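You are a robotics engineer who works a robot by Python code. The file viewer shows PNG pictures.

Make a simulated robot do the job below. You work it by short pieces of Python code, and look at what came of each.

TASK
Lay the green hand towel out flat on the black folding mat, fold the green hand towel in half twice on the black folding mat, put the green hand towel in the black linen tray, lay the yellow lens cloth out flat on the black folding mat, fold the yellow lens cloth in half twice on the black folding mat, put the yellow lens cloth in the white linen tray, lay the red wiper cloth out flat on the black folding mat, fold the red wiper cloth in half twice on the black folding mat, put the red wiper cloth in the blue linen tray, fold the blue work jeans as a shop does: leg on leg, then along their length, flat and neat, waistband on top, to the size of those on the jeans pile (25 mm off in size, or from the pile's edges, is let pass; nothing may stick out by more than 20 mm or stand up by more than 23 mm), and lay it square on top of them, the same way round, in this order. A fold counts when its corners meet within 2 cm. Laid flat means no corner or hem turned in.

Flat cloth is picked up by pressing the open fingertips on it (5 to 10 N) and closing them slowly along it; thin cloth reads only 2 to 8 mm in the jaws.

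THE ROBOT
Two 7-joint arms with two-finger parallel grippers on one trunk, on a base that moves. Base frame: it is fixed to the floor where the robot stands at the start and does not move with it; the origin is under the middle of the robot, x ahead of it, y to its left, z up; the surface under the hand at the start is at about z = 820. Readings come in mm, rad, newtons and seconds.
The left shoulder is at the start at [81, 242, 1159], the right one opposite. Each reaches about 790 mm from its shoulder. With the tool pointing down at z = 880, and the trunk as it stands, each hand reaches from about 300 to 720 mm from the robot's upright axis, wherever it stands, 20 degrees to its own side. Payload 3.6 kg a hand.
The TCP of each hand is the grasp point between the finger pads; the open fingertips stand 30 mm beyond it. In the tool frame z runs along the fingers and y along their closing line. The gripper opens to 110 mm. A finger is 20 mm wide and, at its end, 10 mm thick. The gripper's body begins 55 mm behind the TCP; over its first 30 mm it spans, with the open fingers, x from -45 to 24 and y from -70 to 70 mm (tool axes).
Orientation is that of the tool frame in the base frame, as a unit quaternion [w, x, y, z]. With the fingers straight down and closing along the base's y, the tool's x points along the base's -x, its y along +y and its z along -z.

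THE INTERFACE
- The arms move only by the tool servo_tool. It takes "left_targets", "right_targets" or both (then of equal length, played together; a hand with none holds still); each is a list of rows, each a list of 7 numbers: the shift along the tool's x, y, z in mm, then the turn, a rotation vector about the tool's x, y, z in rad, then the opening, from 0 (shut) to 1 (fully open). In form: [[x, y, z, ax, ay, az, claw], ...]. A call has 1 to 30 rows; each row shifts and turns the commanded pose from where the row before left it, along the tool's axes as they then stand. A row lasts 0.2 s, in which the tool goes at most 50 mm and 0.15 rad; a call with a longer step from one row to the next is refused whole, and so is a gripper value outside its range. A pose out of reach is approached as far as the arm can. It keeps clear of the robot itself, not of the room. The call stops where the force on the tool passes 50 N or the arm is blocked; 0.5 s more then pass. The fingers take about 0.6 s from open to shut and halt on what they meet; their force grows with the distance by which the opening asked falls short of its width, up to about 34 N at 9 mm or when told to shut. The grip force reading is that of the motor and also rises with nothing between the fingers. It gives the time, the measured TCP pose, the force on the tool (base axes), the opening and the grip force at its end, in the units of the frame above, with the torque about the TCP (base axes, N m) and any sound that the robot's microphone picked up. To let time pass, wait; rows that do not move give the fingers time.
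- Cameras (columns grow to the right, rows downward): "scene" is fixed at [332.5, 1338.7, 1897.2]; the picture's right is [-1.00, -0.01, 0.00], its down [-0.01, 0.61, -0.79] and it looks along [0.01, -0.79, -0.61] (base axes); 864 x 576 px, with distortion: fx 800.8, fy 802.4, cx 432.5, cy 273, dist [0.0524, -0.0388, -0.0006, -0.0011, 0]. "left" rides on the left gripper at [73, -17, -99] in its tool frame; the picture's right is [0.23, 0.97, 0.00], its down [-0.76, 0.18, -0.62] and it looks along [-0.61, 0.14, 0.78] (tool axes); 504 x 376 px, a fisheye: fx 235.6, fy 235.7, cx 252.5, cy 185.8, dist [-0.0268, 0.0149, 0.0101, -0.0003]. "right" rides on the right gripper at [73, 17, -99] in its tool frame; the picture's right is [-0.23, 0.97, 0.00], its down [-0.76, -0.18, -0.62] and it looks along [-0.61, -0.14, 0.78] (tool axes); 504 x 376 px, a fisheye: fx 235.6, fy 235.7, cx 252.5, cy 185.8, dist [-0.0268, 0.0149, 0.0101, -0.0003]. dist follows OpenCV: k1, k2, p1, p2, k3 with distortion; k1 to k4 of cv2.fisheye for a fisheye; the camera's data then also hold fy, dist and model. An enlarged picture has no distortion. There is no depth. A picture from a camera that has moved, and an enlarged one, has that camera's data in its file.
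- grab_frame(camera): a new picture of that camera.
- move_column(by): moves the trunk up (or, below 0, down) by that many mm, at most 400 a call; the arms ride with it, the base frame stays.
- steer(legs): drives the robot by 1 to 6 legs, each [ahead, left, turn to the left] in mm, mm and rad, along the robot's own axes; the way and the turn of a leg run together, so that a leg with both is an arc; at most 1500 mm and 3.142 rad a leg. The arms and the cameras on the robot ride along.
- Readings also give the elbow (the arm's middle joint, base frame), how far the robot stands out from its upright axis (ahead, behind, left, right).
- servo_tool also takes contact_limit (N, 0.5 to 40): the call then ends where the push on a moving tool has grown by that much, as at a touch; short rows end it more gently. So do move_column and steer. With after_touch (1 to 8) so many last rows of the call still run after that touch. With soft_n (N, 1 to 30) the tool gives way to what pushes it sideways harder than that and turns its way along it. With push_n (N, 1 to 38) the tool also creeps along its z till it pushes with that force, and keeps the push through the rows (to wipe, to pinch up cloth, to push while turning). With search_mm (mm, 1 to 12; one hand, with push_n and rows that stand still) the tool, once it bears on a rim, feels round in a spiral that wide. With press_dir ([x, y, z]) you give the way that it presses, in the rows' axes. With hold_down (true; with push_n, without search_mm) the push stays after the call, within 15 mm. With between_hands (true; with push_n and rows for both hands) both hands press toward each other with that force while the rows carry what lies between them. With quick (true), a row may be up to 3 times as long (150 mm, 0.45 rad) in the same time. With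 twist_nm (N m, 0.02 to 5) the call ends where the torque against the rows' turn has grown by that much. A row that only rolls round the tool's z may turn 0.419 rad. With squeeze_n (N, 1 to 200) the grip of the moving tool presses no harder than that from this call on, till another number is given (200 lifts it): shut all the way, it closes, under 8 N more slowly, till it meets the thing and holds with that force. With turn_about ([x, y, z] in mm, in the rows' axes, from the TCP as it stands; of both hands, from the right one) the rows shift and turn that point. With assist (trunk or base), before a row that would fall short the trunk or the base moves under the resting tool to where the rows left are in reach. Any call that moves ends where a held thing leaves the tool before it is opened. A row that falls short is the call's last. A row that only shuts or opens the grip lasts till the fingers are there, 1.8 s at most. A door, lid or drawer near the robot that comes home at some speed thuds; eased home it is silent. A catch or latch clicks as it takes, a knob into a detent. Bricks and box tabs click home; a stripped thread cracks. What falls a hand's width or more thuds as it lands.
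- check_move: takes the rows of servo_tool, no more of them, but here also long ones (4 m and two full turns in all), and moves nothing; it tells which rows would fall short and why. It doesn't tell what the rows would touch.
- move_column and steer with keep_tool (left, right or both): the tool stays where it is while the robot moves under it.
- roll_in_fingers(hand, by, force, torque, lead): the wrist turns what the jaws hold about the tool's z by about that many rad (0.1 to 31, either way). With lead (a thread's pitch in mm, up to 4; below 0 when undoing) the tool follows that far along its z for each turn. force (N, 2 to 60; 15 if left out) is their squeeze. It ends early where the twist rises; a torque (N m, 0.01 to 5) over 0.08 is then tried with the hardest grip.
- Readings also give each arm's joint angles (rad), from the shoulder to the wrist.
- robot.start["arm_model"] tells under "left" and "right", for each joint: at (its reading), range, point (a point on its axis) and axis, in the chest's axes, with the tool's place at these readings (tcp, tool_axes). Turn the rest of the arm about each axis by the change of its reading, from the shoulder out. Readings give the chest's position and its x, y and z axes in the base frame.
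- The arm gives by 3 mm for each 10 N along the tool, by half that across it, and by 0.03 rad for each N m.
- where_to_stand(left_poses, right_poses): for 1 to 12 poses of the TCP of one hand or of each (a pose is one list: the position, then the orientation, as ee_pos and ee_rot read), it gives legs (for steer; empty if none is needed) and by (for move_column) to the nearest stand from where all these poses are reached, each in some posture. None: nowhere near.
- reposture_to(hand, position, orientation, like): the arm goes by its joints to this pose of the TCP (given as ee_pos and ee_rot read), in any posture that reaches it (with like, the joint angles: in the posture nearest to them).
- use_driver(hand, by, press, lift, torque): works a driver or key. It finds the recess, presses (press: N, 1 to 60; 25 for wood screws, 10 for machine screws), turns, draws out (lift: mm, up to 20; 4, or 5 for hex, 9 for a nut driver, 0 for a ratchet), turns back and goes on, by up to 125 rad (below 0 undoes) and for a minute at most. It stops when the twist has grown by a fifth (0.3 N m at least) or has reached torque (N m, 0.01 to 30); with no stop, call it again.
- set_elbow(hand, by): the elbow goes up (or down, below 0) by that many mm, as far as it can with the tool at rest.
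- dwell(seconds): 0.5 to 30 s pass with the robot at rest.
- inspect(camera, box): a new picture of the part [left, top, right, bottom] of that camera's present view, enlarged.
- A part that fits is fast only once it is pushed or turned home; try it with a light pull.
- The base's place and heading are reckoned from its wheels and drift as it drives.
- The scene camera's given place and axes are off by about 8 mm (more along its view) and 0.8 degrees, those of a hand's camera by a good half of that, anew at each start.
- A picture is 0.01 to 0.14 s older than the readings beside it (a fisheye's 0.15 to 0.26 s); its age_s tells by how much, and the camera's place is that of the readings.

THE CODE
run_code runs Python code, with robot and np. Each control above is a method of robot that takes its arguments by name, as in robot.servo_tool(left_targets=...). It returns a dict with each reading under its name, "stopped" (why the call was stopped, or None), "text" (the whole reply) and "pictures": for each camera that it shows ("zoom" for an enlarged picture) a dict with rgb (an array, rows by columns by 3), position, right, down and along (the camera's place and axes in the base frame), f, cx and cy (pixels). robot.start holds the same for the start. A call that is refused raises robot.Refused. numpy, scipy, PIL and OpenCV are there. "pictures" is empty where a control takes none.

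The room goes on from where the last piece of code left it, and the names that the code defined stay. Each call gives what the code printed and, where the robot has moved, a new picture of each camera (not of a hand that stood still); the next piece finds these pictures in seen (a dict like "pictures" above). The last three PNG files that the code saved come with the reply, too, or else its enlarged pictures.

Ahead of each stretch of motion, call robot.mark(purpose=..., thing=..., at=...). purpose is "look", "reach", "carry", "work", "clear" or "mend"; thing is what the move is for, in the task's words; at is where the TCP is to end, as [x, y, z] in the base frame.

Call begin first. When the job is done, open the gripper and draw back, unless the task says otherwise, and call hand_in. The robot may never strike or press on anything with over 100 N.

Request:
begin()

```text
The code runs in /workdir/runs/start0.
time_s: 0.0
left_ee_pos: [491.1, 331.7, 1166.3]
left_ee_rot: [0.0, 0.001, 1.0, 0.0]
left_contact_force: [-0.2, -1.0, 0.3]
left_torque: [0.03, -0.01, -0.01]
left_width: 110.1
left_finger_force: 0.1
left_joint angles: [2.253, 0.949, -1.655, 1.587, 2.815, -2.433, 1.611]
left_elbow: [265.0, 479.2, 1258.2]
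right_ee_pos: [473.2, -137.9, 1184.0]
right_ee_rot: [-0.001, 0.0, 1.0, 0.001]
right_contact_force: [-0.4, 0.4, 0.4]
right_torque: [-0.03, 0.01, -0.03]
right_width: 110.0
right_finger_force: 0.0
right_joint angles: [2.386, 0.52, -1.768, 1.602, -1.723, 2.086, -2.791]
right_elbow: [313.7, -372.7, 1323.9]
trunk travel left (down, up): [-275.0, 488.0]
robot x, y, heading: [1.1, -0.4, 0.002]
stands out: [541.0, 290.0, 546.0, 441.0]
chest position: [62.3, 0.9, 1161.6]
chest axes: [[0.9852, 0.0, -0.1713], [0.0, 1.0, -0.0001], [0.1713, 0.0001, 0.9852]]
at 0 s; pictures: scene, right, left
```

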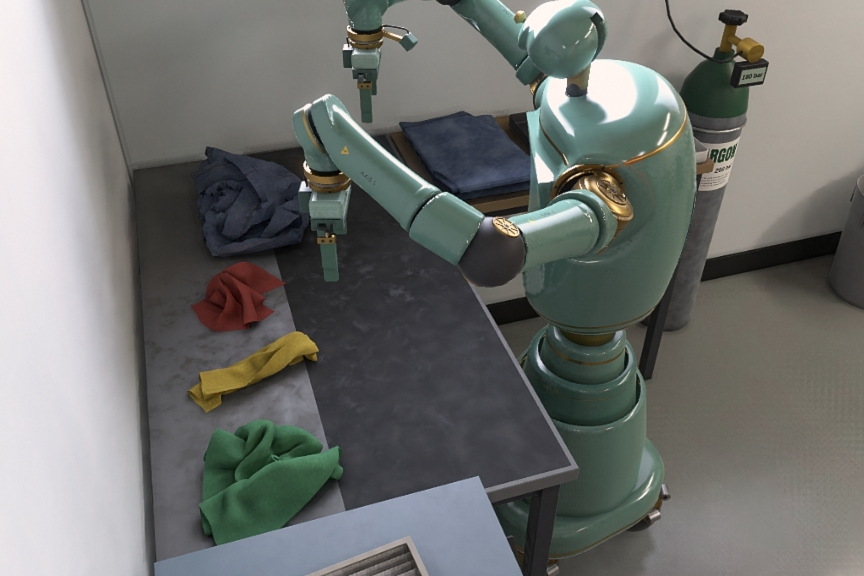

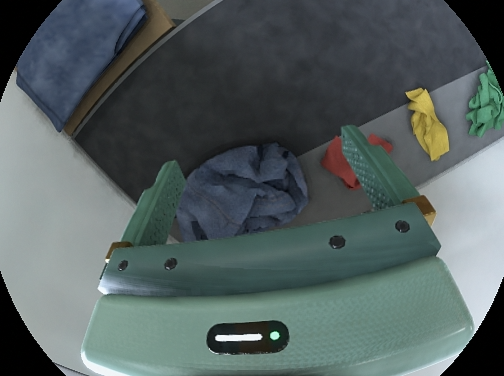

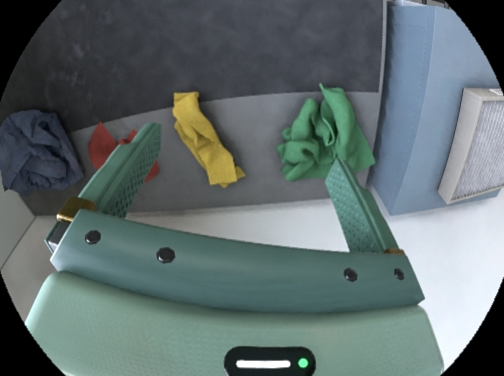

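```python
print(robot.start.keys())
for k,v in robot.start.items():
    if k not in ('pictures',): print(k, v)
for k,v in robot.start['pictures'].items():
    print(k,{a:(b if a!='rgb' else b.shape) for a,b in v.items()})
import os
print(os.getcwd(), os.listdir('.'))
r=robot.inspect(camera='scene',box=[380,80,600,230])
r=robot.inspect(camera='scene',box=[130,120,430,340])
r=robot.inspect(camera='scene',box=[130,320,480,576])
```

```text
dict_keys(['stopped', 'text', 'time_s', 'left_ee_pos', 'left_ee_rot', 'left_contact_force', 'left_torque', 'left_width', 'left_finger_force', 'left_joint angles', 'left_elbow', 'right_ee_pos', 'right_ee_rot', 'right_contact_force', 'right_torque', 'right_width', 'right_finger_force', 'right_joint angles', 'right_elbow', 'trunk travel left (down, up)', 'robot x, y, heading', 'stands out', 'chest position', 'chest axes', 'pictures', 'arm_model'])
stopped None
text time_s: 0.0
left_ee_pos: [491.1, 331.7, 1166.3]
left_ee_rot: [0.0, 0.001, 1.0, 0.0]
left_contact_force: [-0.2, -1.0, 0.3]
left_torque: [0.03, -0.01, -0.01]
left_width: 110.1
left_finger_force: 0.1
left_joint angles: [2.253, 0.949, -1.655, 1.587, 2.815, -2.433, 1.611]
left_elbow: [265.0, 479.2, 1258.2]
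right_ee_pos: [473.2, -137.9, 1184.0]
right_ee_rot: [-0.001, 0.0, 1.0, 0.001]
right_contact_force: [-0.4, 0.4, 0.4]
right_torque: [-0.03, 0.01, -0.03]
right_width: 110.0
right_finger_force: 0.0
right_joint angles: [2.386, 0.52, -1.768, 1.602, -1.723, 2.086, -2.791]
right_elbow: [313.7, -372.7, 1323.9]
trunk travel left (down, up): [-275.0, 488.0]
robot x, y, heading: [1.1, -0.4, 0.002]
stands out: [541.0, 290.0, 546.0, 441.0]
chest position: [62.3, 0.9, 1161.6]
chest axes: [[0.9852, 0.0, -0.1713], [0.0, 1.0, -0.0001], [0.1713, 0.0001, 0.9852]]
time_s 0.0
left_ee_pos [491.1, 331.7, 1166.3]
left_ee_rot [0.0, 0.001, 1.0, 0.0]
left_contact_force [-0.2, -1.0, 0.3]
left_torque [0.03, -0.01, -0.01]
left_width 110.1
left_finger_force 0.1
left_joint angles [2.253, 0.949, -1.655, 1.587, 2.815, -2.433, 1.611]
left_elbow [265.0, 479.2, 1258.2]
right_ee_pos [473.2, -137.9, 1184.0]
right_ee_rot [-0.001, 0.0, 1.0, 0.001]
right_contact_force [-0.4, 0.4, 0.4]
right_torque [-0.03, 0.01, -0.03]
right_width 110.0
right_finger_force 0.0
right_joint angles [2.386, 0.52, -1.768, 1.602, -1.723, 2.086, -2.791]
right_elbow [313.7, -372.7, 1323.9]
trunk travel left (down, up) [-275.0, 488.0]
robot x, y, heading [1.1, -0.4, 0.002]
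stands out [541.0, 290.0, 546.0, 441.0]
chest position [62.3, 0.9, 1161.6]
chest axes [[0.9852, 0.0, -0.1713], [0.0, 1.0, -0.0001], [0.1713, 0.0001, 0.9852]]
arm_model {'left': {'at': [2.25357, 0.94981, -1.6544, 1.58668, 2.81557, -2.43264, 1.61024], 'range': [[-1.15192, 2.96706], [-0.40143, 2.56563], [-2.56563, 2.56563], [0.03491, 2.51327], [-2.86234, 2.86234], [-2.86234, 2.86234], [-3.00197, 3.00197]], 'point': [[19.3, 173.6, 0.2], [19.3, 241.6, 0.2], [61.5, 317.7, 34.6], [179.9, 478.4, 127.9], [255.5, 447.3, 179.4], [387.5, 331.2, 265.8], [396.9, 331.2, 211.6]], 'axis': [[0.0, -1.0, -0.0001], [-0.6314, -0.0001, 0.7755], [-0.4512, -0.8132, -0.3675], [0.5765, 0.0486, -0.8156], [-0.6739, 0.5927, -0.4411], [-0.9382, 0.0335, 0.3446], [-0.1713, 0.0001, 0.9852]], 'slides': [False, False, False, False, False, False, False], 'tcp': [420.1, 331.2, 78.6], 'tool_axes': [[-0.9852, -0.0009, -0.1713], [-0.0008, 1.0, -0.0003], [0.1713, -0.0001, -0.9852]]}, 'right': {'at': [2.38587, 0.51958, -1.76802, 1.60186, -1.72299, 2.08602, -2.79096], 'range': [[-1.15192, 2.96706], [-0.40143, 2.56563], [-2.56563, 2.56563], [0.03491, 2.51327], [-2.86234, 2.86234], [-2.86234, 2.86234], [-3.00197, 3.00197]], 'point': [[19.3, -173.8, 0.2], [19.3, -241.8, 0.2], [75.0, -288.3, 59.3], [218.8, -371.9, 203.8], [278.8, -305.8, 240.9], [368.4, -136.2, 280.1], [377.8, -136.2, 225.9]], 'axis': [[0.0, -1.0, -0.0001], [0.7281, 0.0001, -0.6854], [0.595, -0.4966, 0.632], [-0.6473, 0.1701, 0.743], [0.4578, 0.8662, 0.2005], [-0.2077, 0.8131, -0.5438], [0.1711, 0.0, -0.9853]], 'slides': [False, False, False, False, False, False, False], 'tcp': [400.9, -136.2, 92.9], 'tool_axes': [[-0.9853, -0.0003, -0.1711], [-0.0003, 1.0, -0.0001], [0.1711, 0.0, -0.9853]]}}
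scene {'position': array([ 332.5, 1338.7, 1897.2]), 'right': array([-0.9999, -0.0149,  0.    ]), 'down': array([-0.0091,  0.6113, -0.7913]), 'along': array([ 0.0118, -0.7913, -0.6114]), 'f': 800.8, 'cx': 432.5, 'cy': 273.0, 'fy': 802.4, 'dist': array([ 0.0524, -0.0388, -0.0006, -0.0011,  0.    ]), 'model': 'radial', 'age_s': 0.09, 'rgb': (576, 864, 3)}
right {'position': array([ 402.2, -118. , 1282.4]), 'right': array([2.267e-01, 9.740e-01, 1.000e-04]), 'down': array([ 0.7624, -0.1775,  0.6223]), 'along': array([ 0.6061, -0.141 , -0.7828]), 'f': 235.6, 'cx': 252.5, 'cy': 185.8, 'fy': 235.7, 'dist': array([-0.0268,  0.0149,  0.0101, -0.0003]), 'model': 'fisheye', 'age_s': 0.237, 'rgb': (376, 504, 3)}
left {'position': array([ 415.6,  313. , 1264.7]), 'right': array([-2.278e-01,  9.737e-01,  4.000e-04]), 'down': array([0.7621, 0.178 , 0.6225]), 'along': array([ 0.606 ,  0.1422, -0.7827]), 'f': 235.6, 'cx': 252.5, 'cy': 185.8, 'fy': 235.7, 'dist': array([-0.0268,  0.0149,  0.0101, -0.0003]), 'model': 'fisheye', 'age_s': 0.204, 'rgb': (376, 504, 3)}
/workdir/runs/start0 ['now.json', '.link', '.new', '.mark', '.shown', 'printed.txt', 'pics']
at 0 s; pictures: 002_zoom.png, 003_zoom.png, 004_zoom.png
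```

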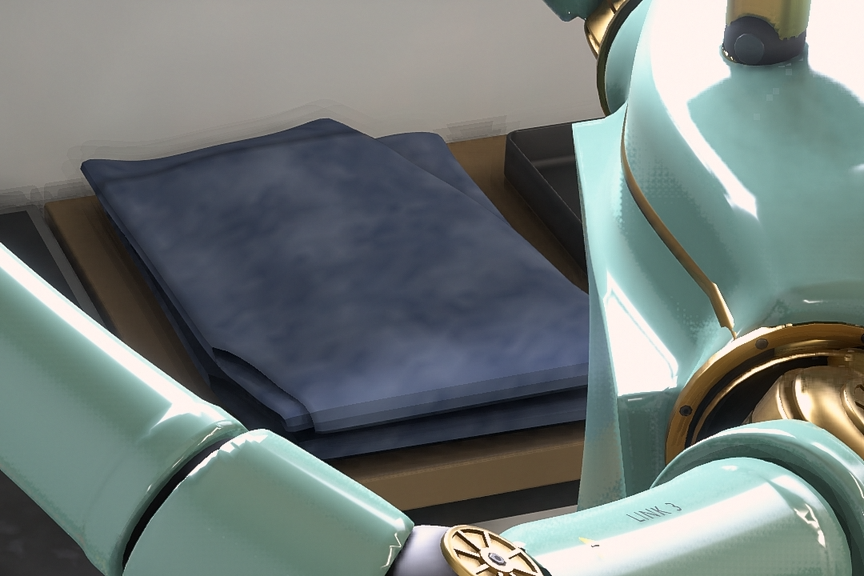

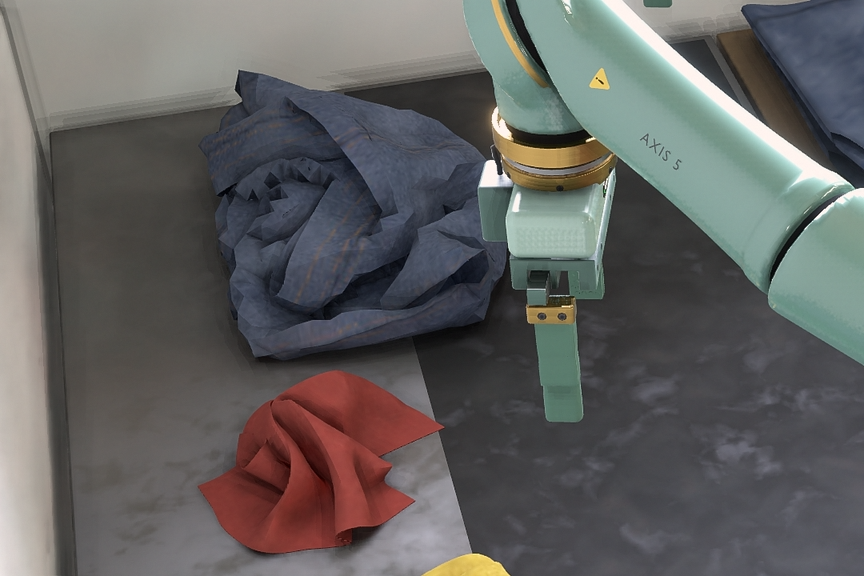

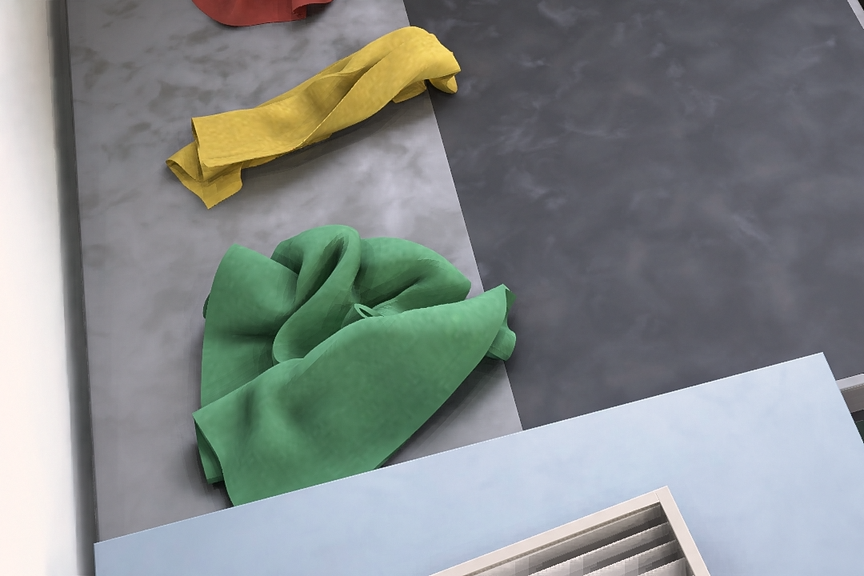

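```python
lib = r'''
import numpy as np, cv2
from PIL import Image, ImageDraw
from scipy.spatial.transform import Rotation as Rot
def camR(c): 
    return np.array([c['right'],c['down'],c['along']],float)
def proj(c,P):
    P=np.asarray(P,float); sh=P.shape[:-1]
    Q=(P.reshape(-1,3)-np.array(c['position']))@camR(c).T
    fx=c['f']; fy=c.get('fy',fx) or fx
    m=c.get('model'); d=c.get('dist')
    if m=='fisheye':
        r=np.hypot(Q[:,0],Q[:,1])+1e-12; th=np.arctan2(r,Q[:,2])
        td=th*(1+d[0]*th**2+d[1]*th**4+d[2]*th**6+d[3]*th**8)
        x=Q[:,0]/r*td; y=Q[:,1]/r*td
        x=np.where(th>1.5,99,x)
    else:
        z=np.where(Q[:,2]>1,Q[:,2],1e-3)
        x=Q[:,0]/z; y=Q[:,1]/z
        if d is not None and m=='radial':
            r2=np.minimum(x*x+y*y,1.0); k=1+d[0]*r2+d[1]*r2**2+d[4]*r2**3
            x,y=x*k+2*d[2]*x*y+d[3]*(r2+2*x*x), y*k+d[2]*(r2+2*y*y)+2*d[3]*x*y
    return np.stack([x*fx+c['cx'],y*fy+c['cy']],-1).reshape(sh+(2,))
def ray(c,uv):
    fx=c['f']; fy=c.get('fy',fx) or fx
    x=(uv[0]-c['cx'])/fx; y=(uv[1]-c['cy'])/fy
    m=c.get('model'); d=c.get('dist')
    if m=='fisheye':
        td=np.hypot(x,y)+1e-12; th=td
        for i in range(30): th=td/(1+d[0]*th**2+d[1]*th**4+d[2]*th**6+d[3]*th**8)
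        v=np.array([x/td*np.sin(th),y/td*np.sin(th),np.cos(th)])
    else:
        if d is not None and m=='radial':
            x0,y0=x,y
            for i in range(20):
                r2=x*x+y*y; k=1+d[0]*r2+d[1]*r2**2+d[4]*r2**3
                x,y=(x0-2*d[2]*x*y-d[3]*(r2+2*x*x))/k,(y0-d[2]*(r2+2*y*y)-2*d[3]*x*y)/k
        v=np.array([x,y,1.]); v/=np.linalg.norm(v)
    return camR(c).T@v
def hit(c,uv,z=820.):
    v=ray(c,uv); p=np.array(c['position'],float)
    return p+v*(z-p[2])/v[2]
def tri(obs):
    A=np.zeros((3,3)); b=np.zeros(3)
    for c,uv in obs:
        v=ray(c,uv); M=np.eye(3)-np.outer(v,v); A+=M; b+=M@np.array(c['position'])
    P=np.linalg.solve(A,b)
    res=[float(np.linalg.norm(np.cross(P-np.array(c['position']),ray(c,uv)))) for c,uv in obs]
    return P,res
def topdown(c,x0,x1,y0,y1,z=820.,s=1.0,grid=50,marks=None):
    # picture: up = +x, left = +y
    W=int((y1-y0)*s); H=int((x1-x0)*s)
    ys=y1-(np.arange(W)+.5)/s; xs=x1-(np.arange(H)+.5)/s
    Y,X=np.meshgrid(ys,xs)
    uv=proj(c,np.stack([X,Y,np.full_like(X,z)],-1)).astype(np.float32)
    im=cv2.remap(np.ascontiguousarray(c['rgb']).astype(np.uint8),uv[...,0],uv[...,1],cv2.INTER_CUBIC)
    if grid:
        o=im.copy()
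        for x in np.arange(np.ceil(x0/grid)*grid,x1,grid):
            r=int((x1-x)*s); cv2.line(o,(0,r),(W,r),(255,255,255),1)
        for y in np.arange(np.ceil(y0/grid)*grid,y1,grid):
            q=int((y1-y)*s); cv2.line(o,(q,0),(q,H),(255,255,255),1)
        im=cv2.addWeighted(im,.8,o,.2,0)
        st=grid if grid*s>=40 else 2*grid
        for x in np.arange(np.ceil(x0/st)*st,x1,st):
            cv2.putText(im,str(int(x)),(2,int((x1-x)*s)-2),cv2.FONT_HERSHEY_SIMPLEX,.4,(255,255,0),1,cv2.LINE_AA)
        for y in np.arange(np.ceil(y0/st)*st,y1,st):
            cv2.putText(im,str(int(y)),(int((y1-y)*s)+2,H-4),cv2.FONT_HERSHEY_SIMPLEX,.4,(0,255,255),1,cv2.LINE_AA)
    for m in (marks or []):
        cv2.drawMarker(im,(int((y1-m[1])*s),int((x1-m[0])*s)),(255,0,255),cv2.MARKER_CROSS,10,1)
    return im
_n=[0]
def save(im,name=None):
    _n[0]+=1
    name=name or 'v%03d.png'%_n[0]
    Image.fromarray(np.ascontiguousarray(im).astype(np.uint8)).save(name); return name
def gam(im,g=0.7): return (255*(np.asarray(im)/255.)**g).astype(np.uint8)
'''
open('lib.py','w').write(lib); exec(lib)
S0=robot.start['pictures']
save(gam(topdown(S0['scene'],-300,1000,-1100,900,s=0.6,grid=100)))
save(gam(topdown(S0['right'],-300,1000,-1100,900,s=0.6,grid=100)))
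save(gam(topdown(S0['left'],-300,1000,-1100,900,s=0.6,grid=100)))
```

```text
at 0 s; pictures: v001.png, v002.png, v003.png
```

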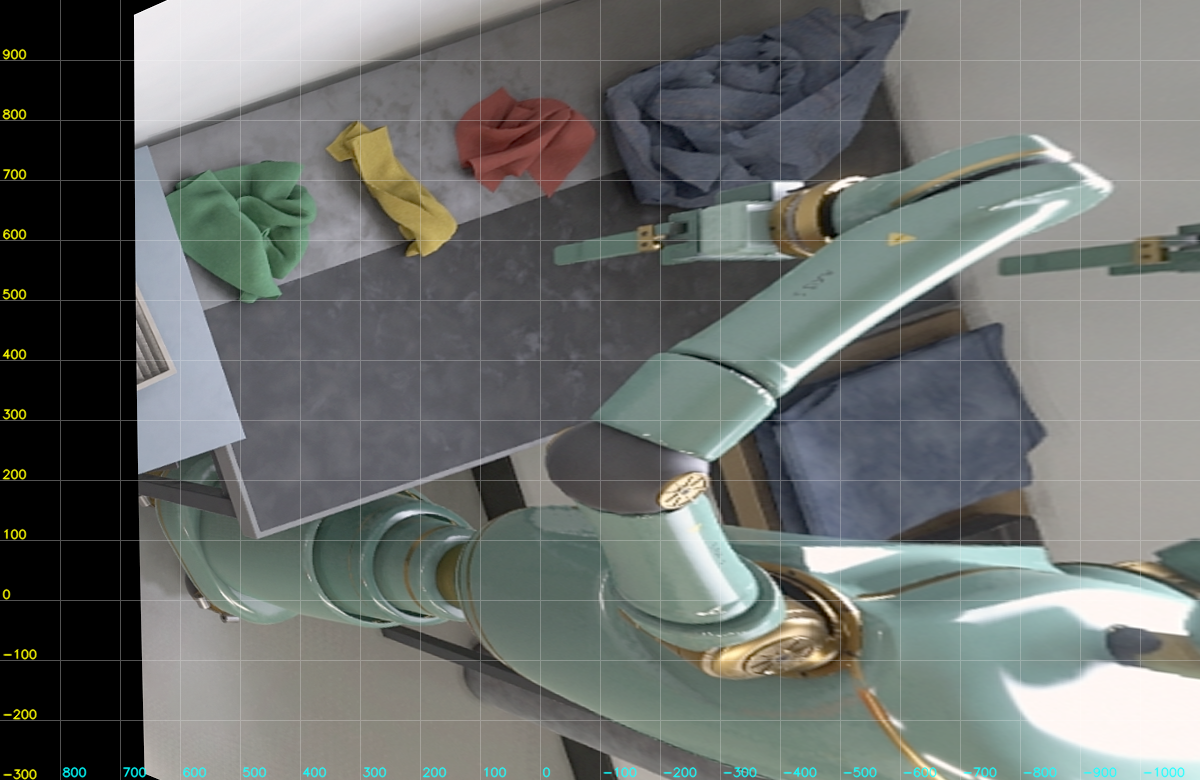

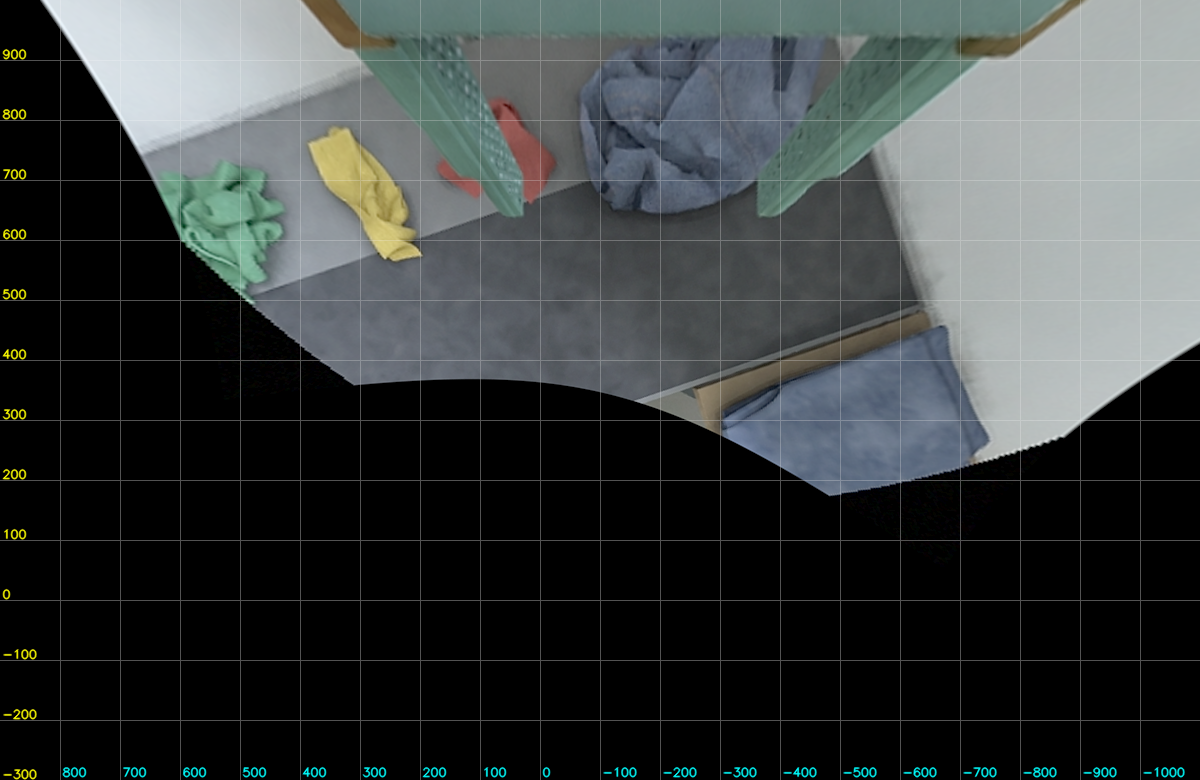

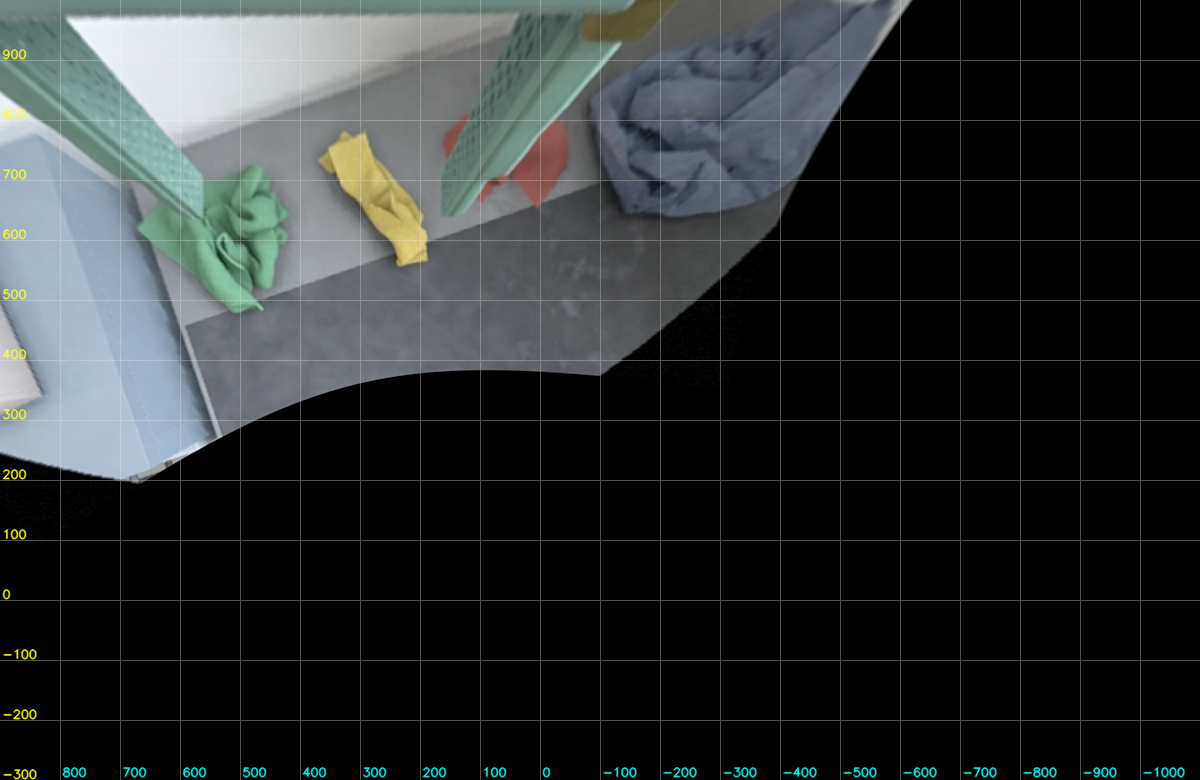

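```python
r=robot.inspect(camera='scene',box=[620,90,800,210])
r=robot.inspect(camera='scene',box=[430,220,864,576])
r=robot.inspect(camera='right',box=[0,0,220,165])
print({a:(b if a!='rgb' else b.shape) for a,b in r['pictures']['zoom'].items()})
```

```text
{'position': array([ 402.2, -118. , 1282.4]), 'right': array([2.267e-01, 9.740e-01, 1.000e-04]), 'down': array([ 0.7624, -0.1775,  0.6223]), 'along': array([ 0.6061, -0.141 , -0.7828]), 'f': 245.2, 'cx': 525.6, 'cy': 525.6, 'age_s': 0.237, 'rgb': (504, 504, 3)}
at 0 s; pictures: 005_zoom.png, 006_zoom.png, 007_zoom.png
```

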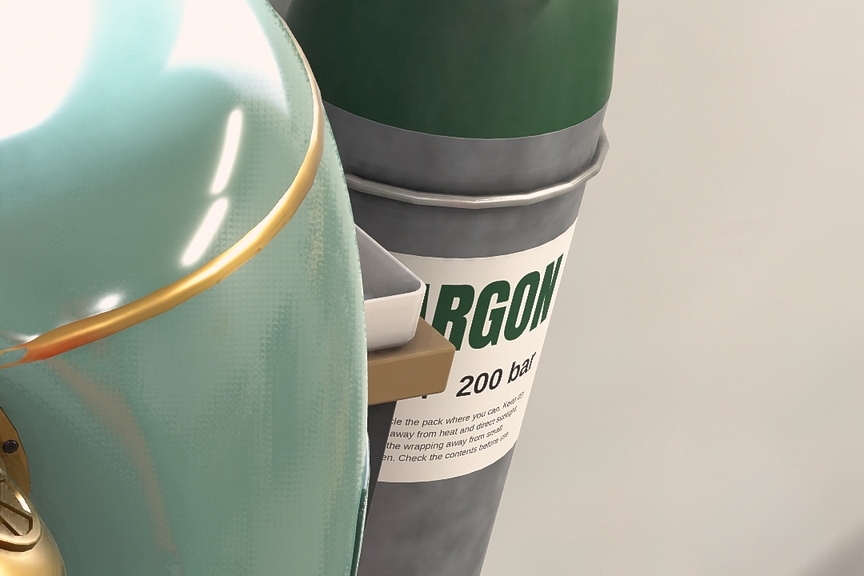

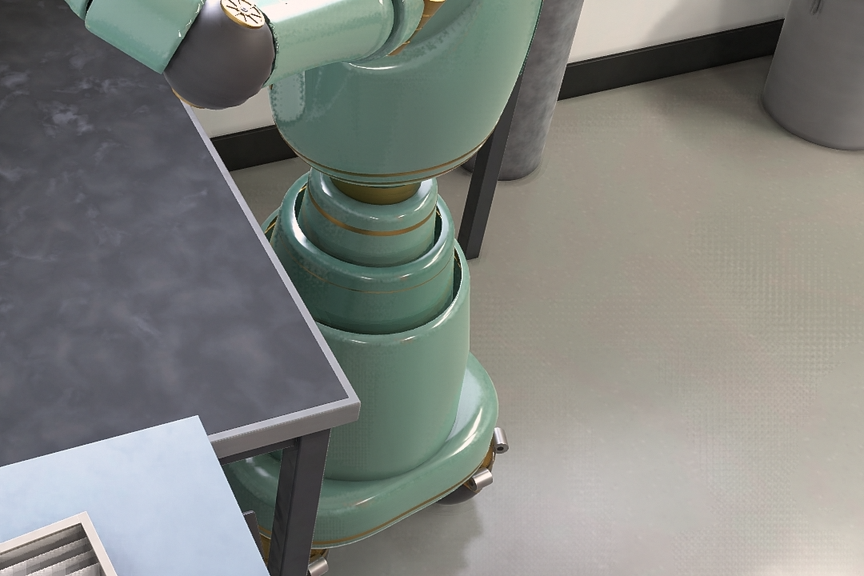

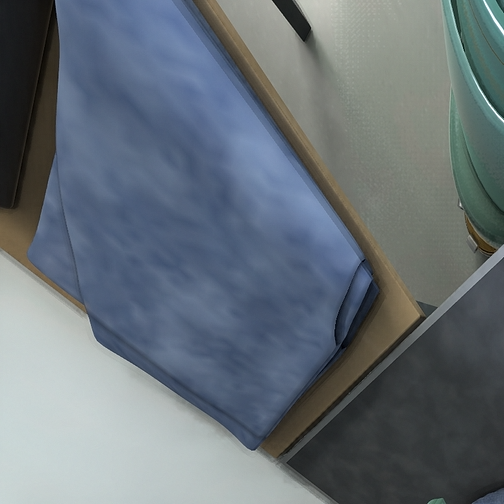

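```python
sc=S0['scene']
pts={'tbl near-left corner':(579,468),'near edge':(469,282),'mat far edge a':(345,510),'mat far b':(277,262),'wall corner':(134,170),'side end':(714.8,161.9),'side corner far':(391,136),'cab top near':(479,477),'cab top far':(155,563)}
for k,v in pts.items(): print(k,hit(sc,v,820).round(0))
a=robot.inspect(camera='left',box=[260,65,400,205])['pictures']['zoom']
b=robot.inspect(camera='scene',box=[180,410,360,550])['pictures']['zoom']
print({k:(v if k!='rgb' else v.shape) for k,v in a.items()})
print({k:(v if k!='rgb' else v.shape) for k,v in b.items()})
c=robot.inspect(camera='left',box=[340,0,504,230])['pictures']['zoom']
```

```text
tbl near-left corner [101. 472. 820.]
near edge [274. -25. 820.]
mat far edge a [483. 560. 820.]
mat far b [701. -90. 820.]
wall corner [1139. -483.  820.]
side end [-391. -549.  820.]
side corner far [ 479. -684.  820.]
cab top near [268. 493. 820.]
cab top far [755. 655. 820.]
{'position': array([ 415.6,  313. , 1264.7]), 'right': array([-2.278e-01,  9.737e-01,  4.000e-04]), 'down': array([0.7621, 0.178 , 0.6225]), 'along': array([ 0.606 ,  0.1422, -0.7827]), 'f': 637.7, 'cx': -20.6, 'cy': 436.1, 'age_s': 0.204, 'rgb': (504, 504, 3)}
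{'position': array([ 332.5, 1338.7, 1897.2]), 'right': array([-0.9999, -0.0149,  0.    ]), 'down': array([-0.0091,  0.6113, -0.7913]), 'along': array([ 0.0118, -0.7913, -0.6114]), 'f': 3318.0, 'cx': 1100.5, 'cy': -563.2, 'age_s': 0.09, 'rgb': (576, 864, 3)}
at 0 s; pictures: 008_zoom.png, 009_zoom.png, 010_zoom.png
```

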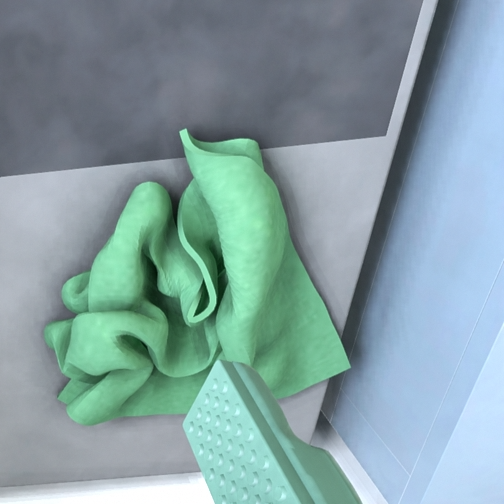

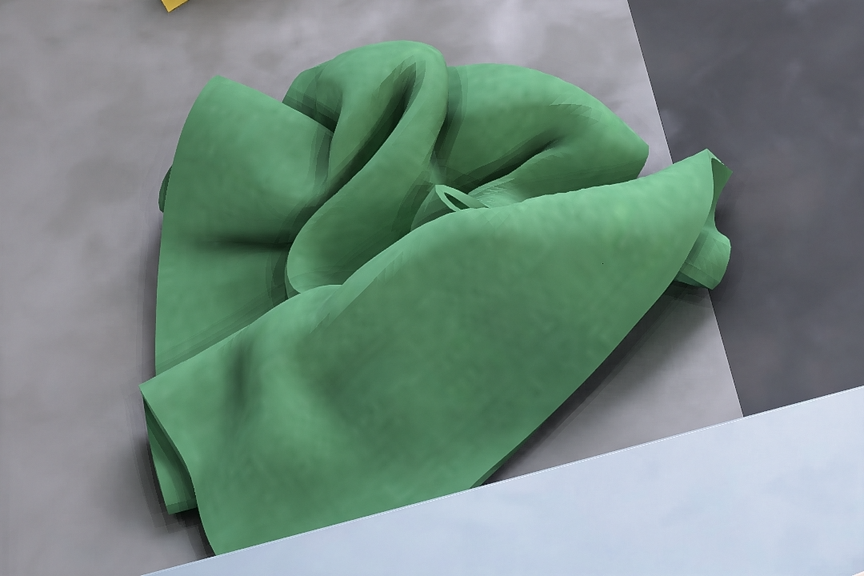

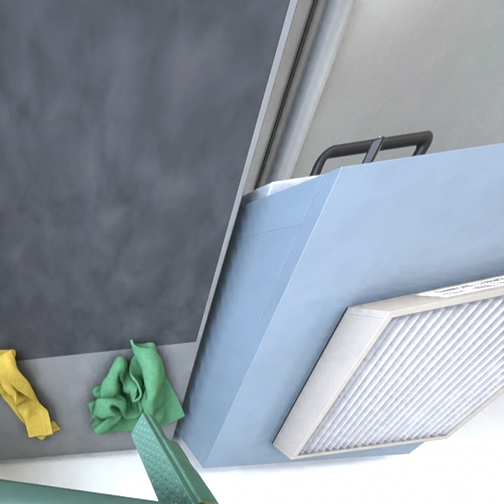

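```python
print('A',tri([(a,(184,130)),(b,(732,171))]), tri([(a,(184,130)),(b,(708,150))]))
print('B',hit(a,(350,369),825))
print('mat far-left',hit(a,(386,135),821))
print('cab top near corner',tri([(c,(341,167)),(sc,(479,477))]))
print('cab top far corner',tri([(c,(205,468)),(sc,(155,563))]))
zl=robot.inspect(camera='scene',box=[290,200,380,290])['pictures']['zoom']
zr=robot.inspect(camera='scene',box=[325,45,415,135])['pictures']['zoom']
fl=robot.inspect(camera='left',box=[110,100,390,260])['pictures']['zoom']
```

```text
A (array([488.34525921, 458.7256276 , 838.25980569]), [6.772571189700452, 6.771686658700142]) (array([492.3821673 , 456.08551211, 847.14079115]), [12.116338756951802, 12.11547030091835])
B [619.60367123 670.44453352 825.        ]
mat far-left [457.19973176 592.89274936 821.        ]
cab top near corner (array([269.55357152, 572.16477674, 922.85743098]), [4.974233248015108, 4.97353013494623])
cab top far corner (array([704.50080064, 726.20833164, 924.47997314]), [9.378927454934612, 9.378602129694164])
at 0 s; pictures: 011_zoom.png, 012_zoom.png, 013_zoom.png
```

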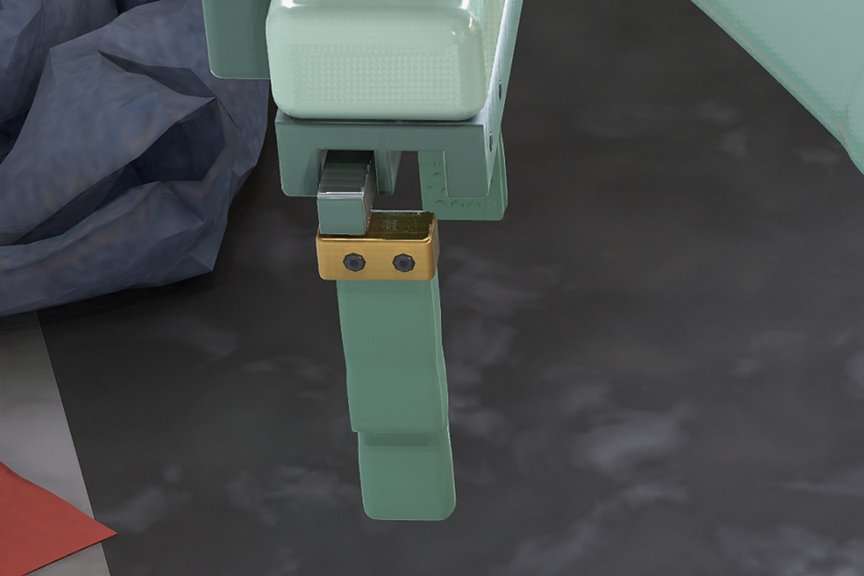

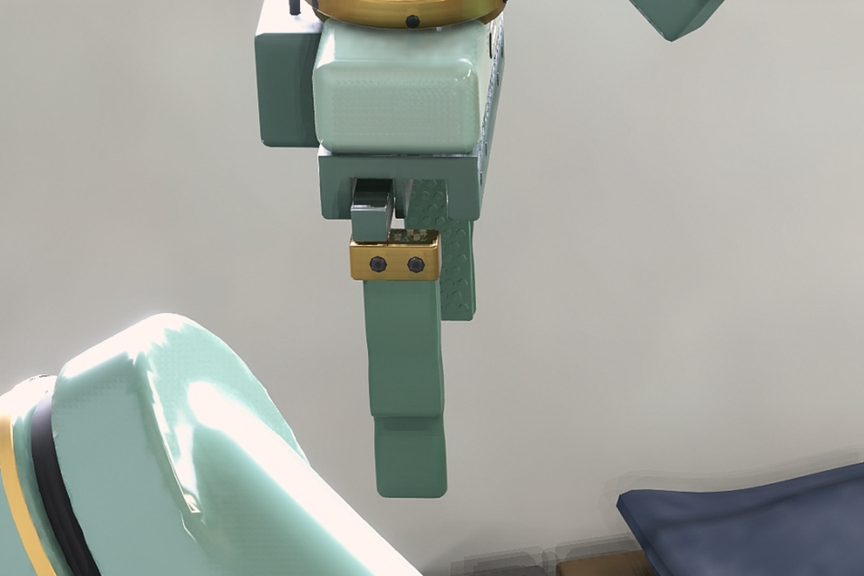

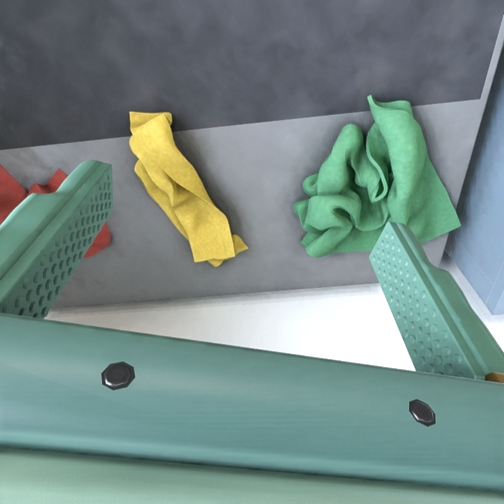

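```python
lib2=r'''
def zoom(cam,box):
    z=robot.inspect(camera=cam,box=[float(x) for x in box])['pictures']['zoom']; z['cam']=cam; return z
def grab(cam):
    z=robot.grab_frame(camera=cam)['pictures'][cam]; z['cam']=cam; return z
'''
open('lib.py','a').write(lib2); exec(lib2)
for z,n in ((a,'left'),(b,'scene'),(c,'left'),(zl,'scene'),(zr,'scene'),(fl,'left')): z['cam']=n
for k in S0: S0[k]['cam']=k
s1=zoom('scene',[170,250,380,420])
l1=zoom('left',[75,75,255,200])
r1=zoom('right',[310,70,460,200])
```

```text
at 0 s; pictures: 014_zoom.png, 015_zoom.png, 016_zoom.png
```

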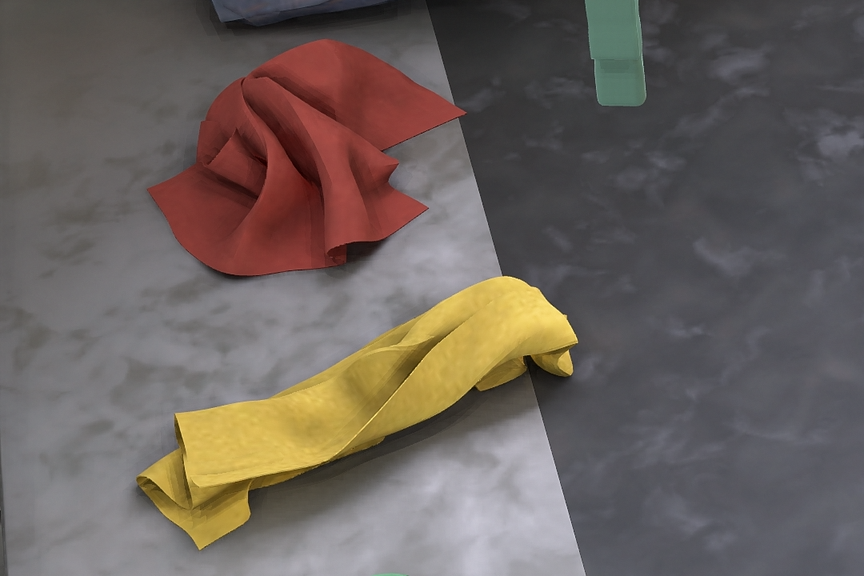

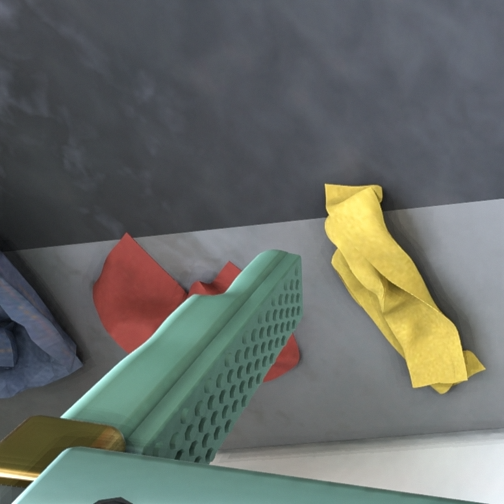

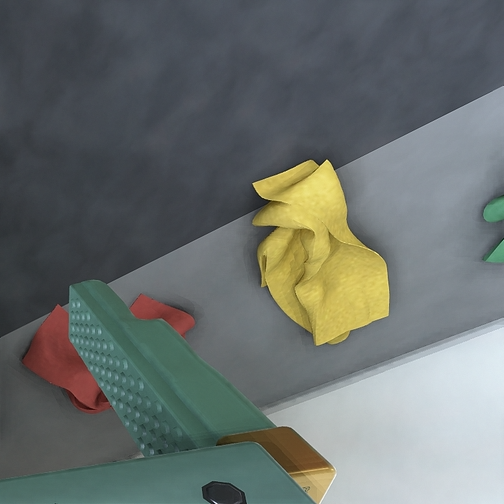

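```python
lib3=r'''
from scipy.optimize import least_squares
CAL={'scene':np.zeros(6),'left':np.zeros(6),'right':np.zeros(6)}
def cor(c,cal=None):
    cal=cal or CAL
    if c.get('corrected'): return c
    d=cal[c['cam']]; R=camR(c).T
    U,_,Vt=np.linalg.svd(R); R=U@Vt
    R2=R@Rot.from_rotvec(d[3:]).as_matrix()
    o=dict(c); o['position']=np.array(c['position'])+R@d[:3]
    o['right'],o['down'],o['along']=R2[:,0],R2[:,1],R2[:,2]; o['corrected']=True
    return o
def q2R(q): return Rot.from_quat([q[1],q[2],q[3],q[0]]).as_matrix()
def R2q(R):
    q=Rot.from_matrix(R).as_quat(); return [q[3],q[0],q[1],q[2]]
'''
open('lib.py','a').write(lib3); exec(lib3)
st=robot.start
def toolpt(r,h,p): return np.array(r[h+'_ee_pos'])+q2R(r[h+'_ee_rot'])@np.array(p,float)
KNOWN=[(zl,(410,520),toolpt(st,'left',[0,64,30])),(zl,(504,219),toolpt(st,'left',[10,-55,30])),
       (zr,(412,497),toolpt(st,'right',[0,64,30])),(zr,(475,320),toolpt(st,'right',[10,-55,30]))]
for z,uv,P in KNOWN: print(uv,proj(z,P).round(1))
for z,h in ((fl,'left'),(a,'left'),(l1,'left'),(r1,'right')):
    print(h,[ (p,proj(z,toolpt(st,h,p)).round(0)) for p in ([10,55,30],[-10,55,30],[10,-55,30],[-10,-55,30],[10,65,30],[10,-65,30])])
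r2=zoom('right',[130,140,210,220]); r3=zoom('right',[320,110,400,190]); r4=zoom('right',[30,90,110,170])
```

```text
(410, 520) [443.8 569.8]
(504, 219) [535.2 276.6]
(412, 497) [440.7 553.2]
(475, 320) [499.4 379.8]
left [([10, 55, 30], array([389., 224.])), ([-10, 55, 30], array([370., 260.])), ([10, -55, 30], array([128., 169.])), ([-10, -55, 30], array([128., 213.])), ([10, 65, 30], array([410., 229.])), ([10, -65, 30], array([101., 163.]))]
left [([10, 55, 30], array([220., 365.])), ([-10, 55, 30], array([184., 430.])), ([10, -55, 30], array([-258.,  263.])), ([-10, -55, 30], array([-258.,  344.])), ([10, 65, 30], array([258., 373.])), ([10, -65, 30], array([-307.,  253.]))]
left [([10, 55, 30], array([676., 337.])), ([-10, 55, 30], array([650., 385.])), ([10, -55, 30], array([323., 261.])), ([-10, -55, 30], array([322., 321.])), ([10, 65, 30], array([705., 343.])), ([10, -65, 30], array([286., 254.]))]
right [([10, 55, 30], array([ 50., 272.])), ([-10, 55, 30], array([ 50., 330.])), ([10, -55, 30], array([-287.,  344.])), ([-10, -55, 30], array([-261.,  391.])), ([10, 65, 30], array([ 84., 265.])), ([10, -65, 30], array([-314.,  350.]))]
at 0 s; pictures: 017_zoom.png, 018_zoom.png, 019_zoom.png
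```

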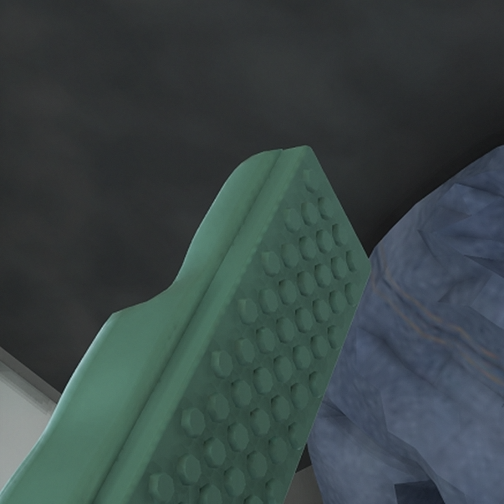

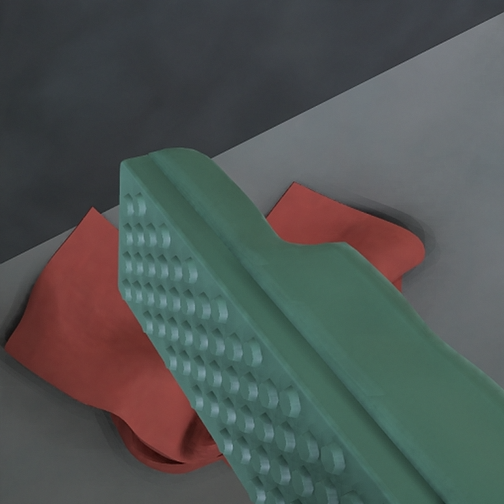

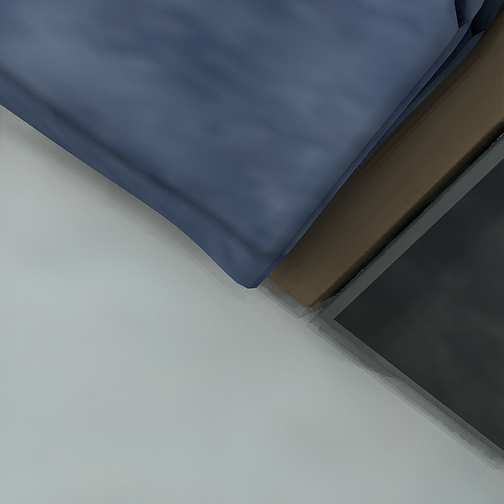

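```python
for z in (r2,r3,r4): z['cam']='right'
s2=zoom('scene',[370,115,430,155])
FING=[(a,(220,361),'left',(10,1)),(a,(183,427),'left',(-10,1)),(l1,(301,256),'left',(10,-1)),(l1,(302,316),'left',(-10,-1)),
      (r2,(309,145),'right',(10,-1)),(r2,(372,265),'right',(-10,-1)),(r3,(121,161),'right',(10,1)),(r3,(119,291),'right',(-10,1))]
FING=[(z,uv,np.array(st[h+'_ee_pos']),q2R(st[h+'_ee_rot']),k) for z,uv,h,k in FING]
FEAT=[ [(s1,(466,114)),(l1,(126,232)),(r3,(93,208))],
       [(s1,(429,208)),(l1,(230,261)),(r3,(296,182))],
       [(s1,(175,413)),(l1,(413,388)),(r1,(317,346))],
       [(s1,(199,549)),(l1,(486,368))],
       [(l1,(325,184)),(r1,(252,183))],
       [(a,(184,130)),(b,(732,171))],
       [(c,(341,167)),(sc,(479,477))],[(c,(205,468)),(sc,(155,563))]]
# points on the mat's far edge (z = 821)
EDGE=[(s1,(427,0)),(s1,(584,574)),(b,(628,0)),(b,(744,417)),(a,(0,176)),(a,(386,135)),(l1,(10,251)),(l1,(503,199)),(r1,(503,86)),(r1,(0,338)),(r3,(503,13))]
def resid(x):
    cal={'scene':x[0:6],'left':x[6:12],'right':x[12:18]}; g=x[18]; th=x[19]; u0=x[20]; zt=x[21]
    R=[]
    for k,(sp,sr) in {'scene':(6,.010),'left':(3,.006),'right':(3,.006)}.items():
        R+=list(cal[k][:3]/sp)+list(cal[k][3:]/sr)
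    R+=[(g-55)/1.0,(zt-821)/3]
    for z,uv,P in KNOWN:
        zz=cor(z,cal); d=np.linalg.norm(P-zz['position']); R+=list((proj(zz,P)-uv)/z['f']*d/1.0)
    for z,uv,p,Rt,k in FING:
        zz=cor(z,cal); P=p+Rt@np.array([k[0],k[1]*g,30]); R+=list((proj(zz,P)-uv)/z['f']*130/0.5)
    for F in FEAT:
        P,res=tri([(cor(z,cal),uv) for z,uv in F])
        for z,uv in F:
            zz=cor(z,cal); R+=list((proj(zz,P)-uv)/z['f']*np.linalg.norm(P-zz['position'])/1.5)
    for z,uv in EDGE:
        P=hit(cor(z,cal),uv,zt); R.append((P[0]*np.cos(th)+P[1]*np.sin(th)-u0)/1.0)
    return np.array(R)
x0=np.r_[np.zeros(18),55,.333,630,821]
sol=least_squares(resid,x0,x_scale=np.r_[[1,1,1,.002,.002,.002]*3,1,.002,1,1])
x=sol.x; print(x.round(4)); print(resid(x).round(1))
```

```text
[ 3.443100e+00  1.111700e+00  5.323900e+00 -9.100000e-03  3.300000e-03
 -4.300000e-03  2.452300e+00 -4.190000e-02  4.379200e+00 -4.300000e-03
  1.900000e-03  6.500000e-03 -7.076500e+00 -1.245200e+00 -6.501300e+00
  6.200000e-03 -3.000000e-03  1.000000e-03  5.618780e+01  3.264000e-01
  6.300181e+02  8.185781e+02]
[ 0.6  0.2  0.9 -0.9  0.3 -0.4  0.8 -0.   1.5 -0.7  0.3  1.1 -2.4 -0.4
 -2.2  1.  -0.5  0.2  1.2 -0.8 -0.2 -1.  -0.2  0.8  0.7 -0.4 -0.1  0.5
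 -0.4 -0.5 -0.2 -0.1  0.1 -0.3  0.6  0.7 -0.5 -0.2 -0.1  0.8  0.1 -0.5
 -0.   0.1  0.  -0.3  0.5  0.4 -0.2 -0.3 -0.2  0.1 -0.3 -0.   0.2 -0.2
 -0.4 -0.2 -0.  -0.3  0.2 -0.3  0.4  0.3 -0.2  0.4  0.  -0.2 -0.   0.2
  0.2 -0.5 -0.4 -0.   0.2 -0.3 -0.1  0.  -0.3  0.5  0.5  0.2 -0.7  1.
  0.   0.1 -0.5 -0.6  0.3  0.4 -0.3  0.3 -0.1]
at 0 s; pictures: 020_zoom.png
```

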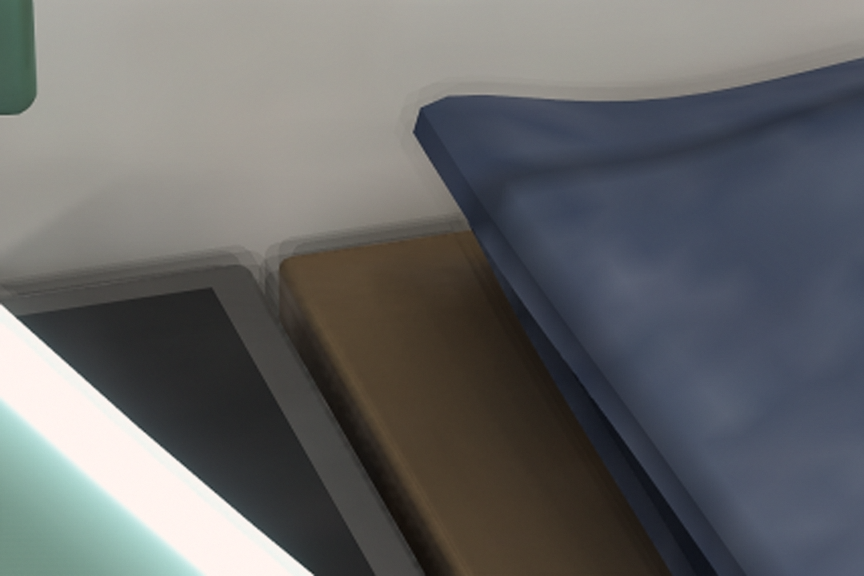

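```python
FEAT+=[[(s2,(213,289)),(r4,(334,319))],[(s2,(428,104)),(r4,(252,287))]]
sol=least_squares(resid,x,x_scale=np.r_[[1,1,1,.002,.002,.002]*3,1,.002,1,1]); x=sol.x
np.set_printoptions(suppress=True,precision=4,linewidth=160)
print(x); print(np.abs(resid(x)).max())
CAL['scene']=x[0:6];CAL['left']=x[6:12];CAL['right']=x[12:18]
lib4=r'''
TH=0.3275
def Rz(a): return np.array([[np.cos(a),-np.sin(a),0],[np.sin(a),np.cos(a),0],[0,0,1]])
RT=Rz(TH)
# reckoned-frame correction: true = DR @ reckoned + Dt
DR=np.eye(3); Dt=np.zeros(3)
def toT(p): return RT.T@(DR@np.asarray(p,float)+Dt)
def toB(p): return DR.T@(RT@np.asarray(p,float)-Dt)
def T(c):
    if c.get('inT'): return c
    c=dict(cor(c))
    if c['cam']=='scene':
        c['position']=RT.T@c['position']
        for k in ('right','down','along'): c[k]=RT.T@c[k]
    else:
        c['position']=toT(c['position'])
        for k in ('right','down','along'): c[k]=RT.T@DR@c[k]
    c['inT']=True
    return c
'''
open('lib.py','a').write(lib4); exec(lib4)
for F in FEAT: 
    P,res=tri([(T(z),uv) for z,uv in F]); print(P.round(1),np.round(res,1))
print('edge',[hit(T(z),uv,820).round(0) for z,uv in EDGE])
for k,v in pts.items(): print(k,hit(T(sc),v,820).round(0))
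print('B',hit(T(a),(350,369),824))
save(gam(topdown(T(sc),-650,1000,-900,600,s=0.6,grid=100)))
```

```text
[  3.8396   1.1364   5.4026  -0.0091   0.003   -0.0042   2.4687  -0.0468   4.2984  -0.0044   0.0017   0.0065  -6.9839  -1.225   -6.6464   0.0063  -0.0036
   0.0012  56.2283   0.3264 630.0671 818.4748]
2.3279535852338813
[ 624.7 -199.4  817.8] [0.4 0.6 0.4]
[ 661.7 -115.2  818.4] [0.3 0.4 0.3]
[821.   36.4 839.9] [0.7 0.4 0.3]
[818.6 119.9 818.4] [0.7 0.7]
[601.5   1.5 817.5] [0.2 0.2]
[610.2 285.3 828.8] [0.5 0.5]
[438.9 465.5 915.3] [0.1 0.1]
[899.9 467.4 920.6] [0.7 0.7]
[ 251.5 -768.7  815.9] [0.1 0.1]
[ 216.7 -737.3  865.8] [0.2 0.2]
edge [array([ 629., -323.,  820.]), array([631., 198., 820.]), array([630., 174., 820.]), array([631., 395., 820.]), array([629., 168., 820.]), array([630., 418., 820.]), array([ 630., -320.,  820.]), array([630., 158., 820.]), array([629., 190., 820.]), array([ 629., -273.,  820.]), array([629., -25., 820.])]
tbl near-left corner [245. 431. 820.]
near edge [252. -84. 820.]
mat far edge a [632. 393. 820.]
mat far b [ 630. -277.  820.]
wall corner [ 913. -770.  820.]
side end [-533. -361.  820.]
side corner far [ 238. -751.  820.]
cab top near [409. 398. 820.]
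cab top far [917. 395. 820.]
B [808.8085 438.937  824.    ]
at 0 s; pictures: v004.png
```

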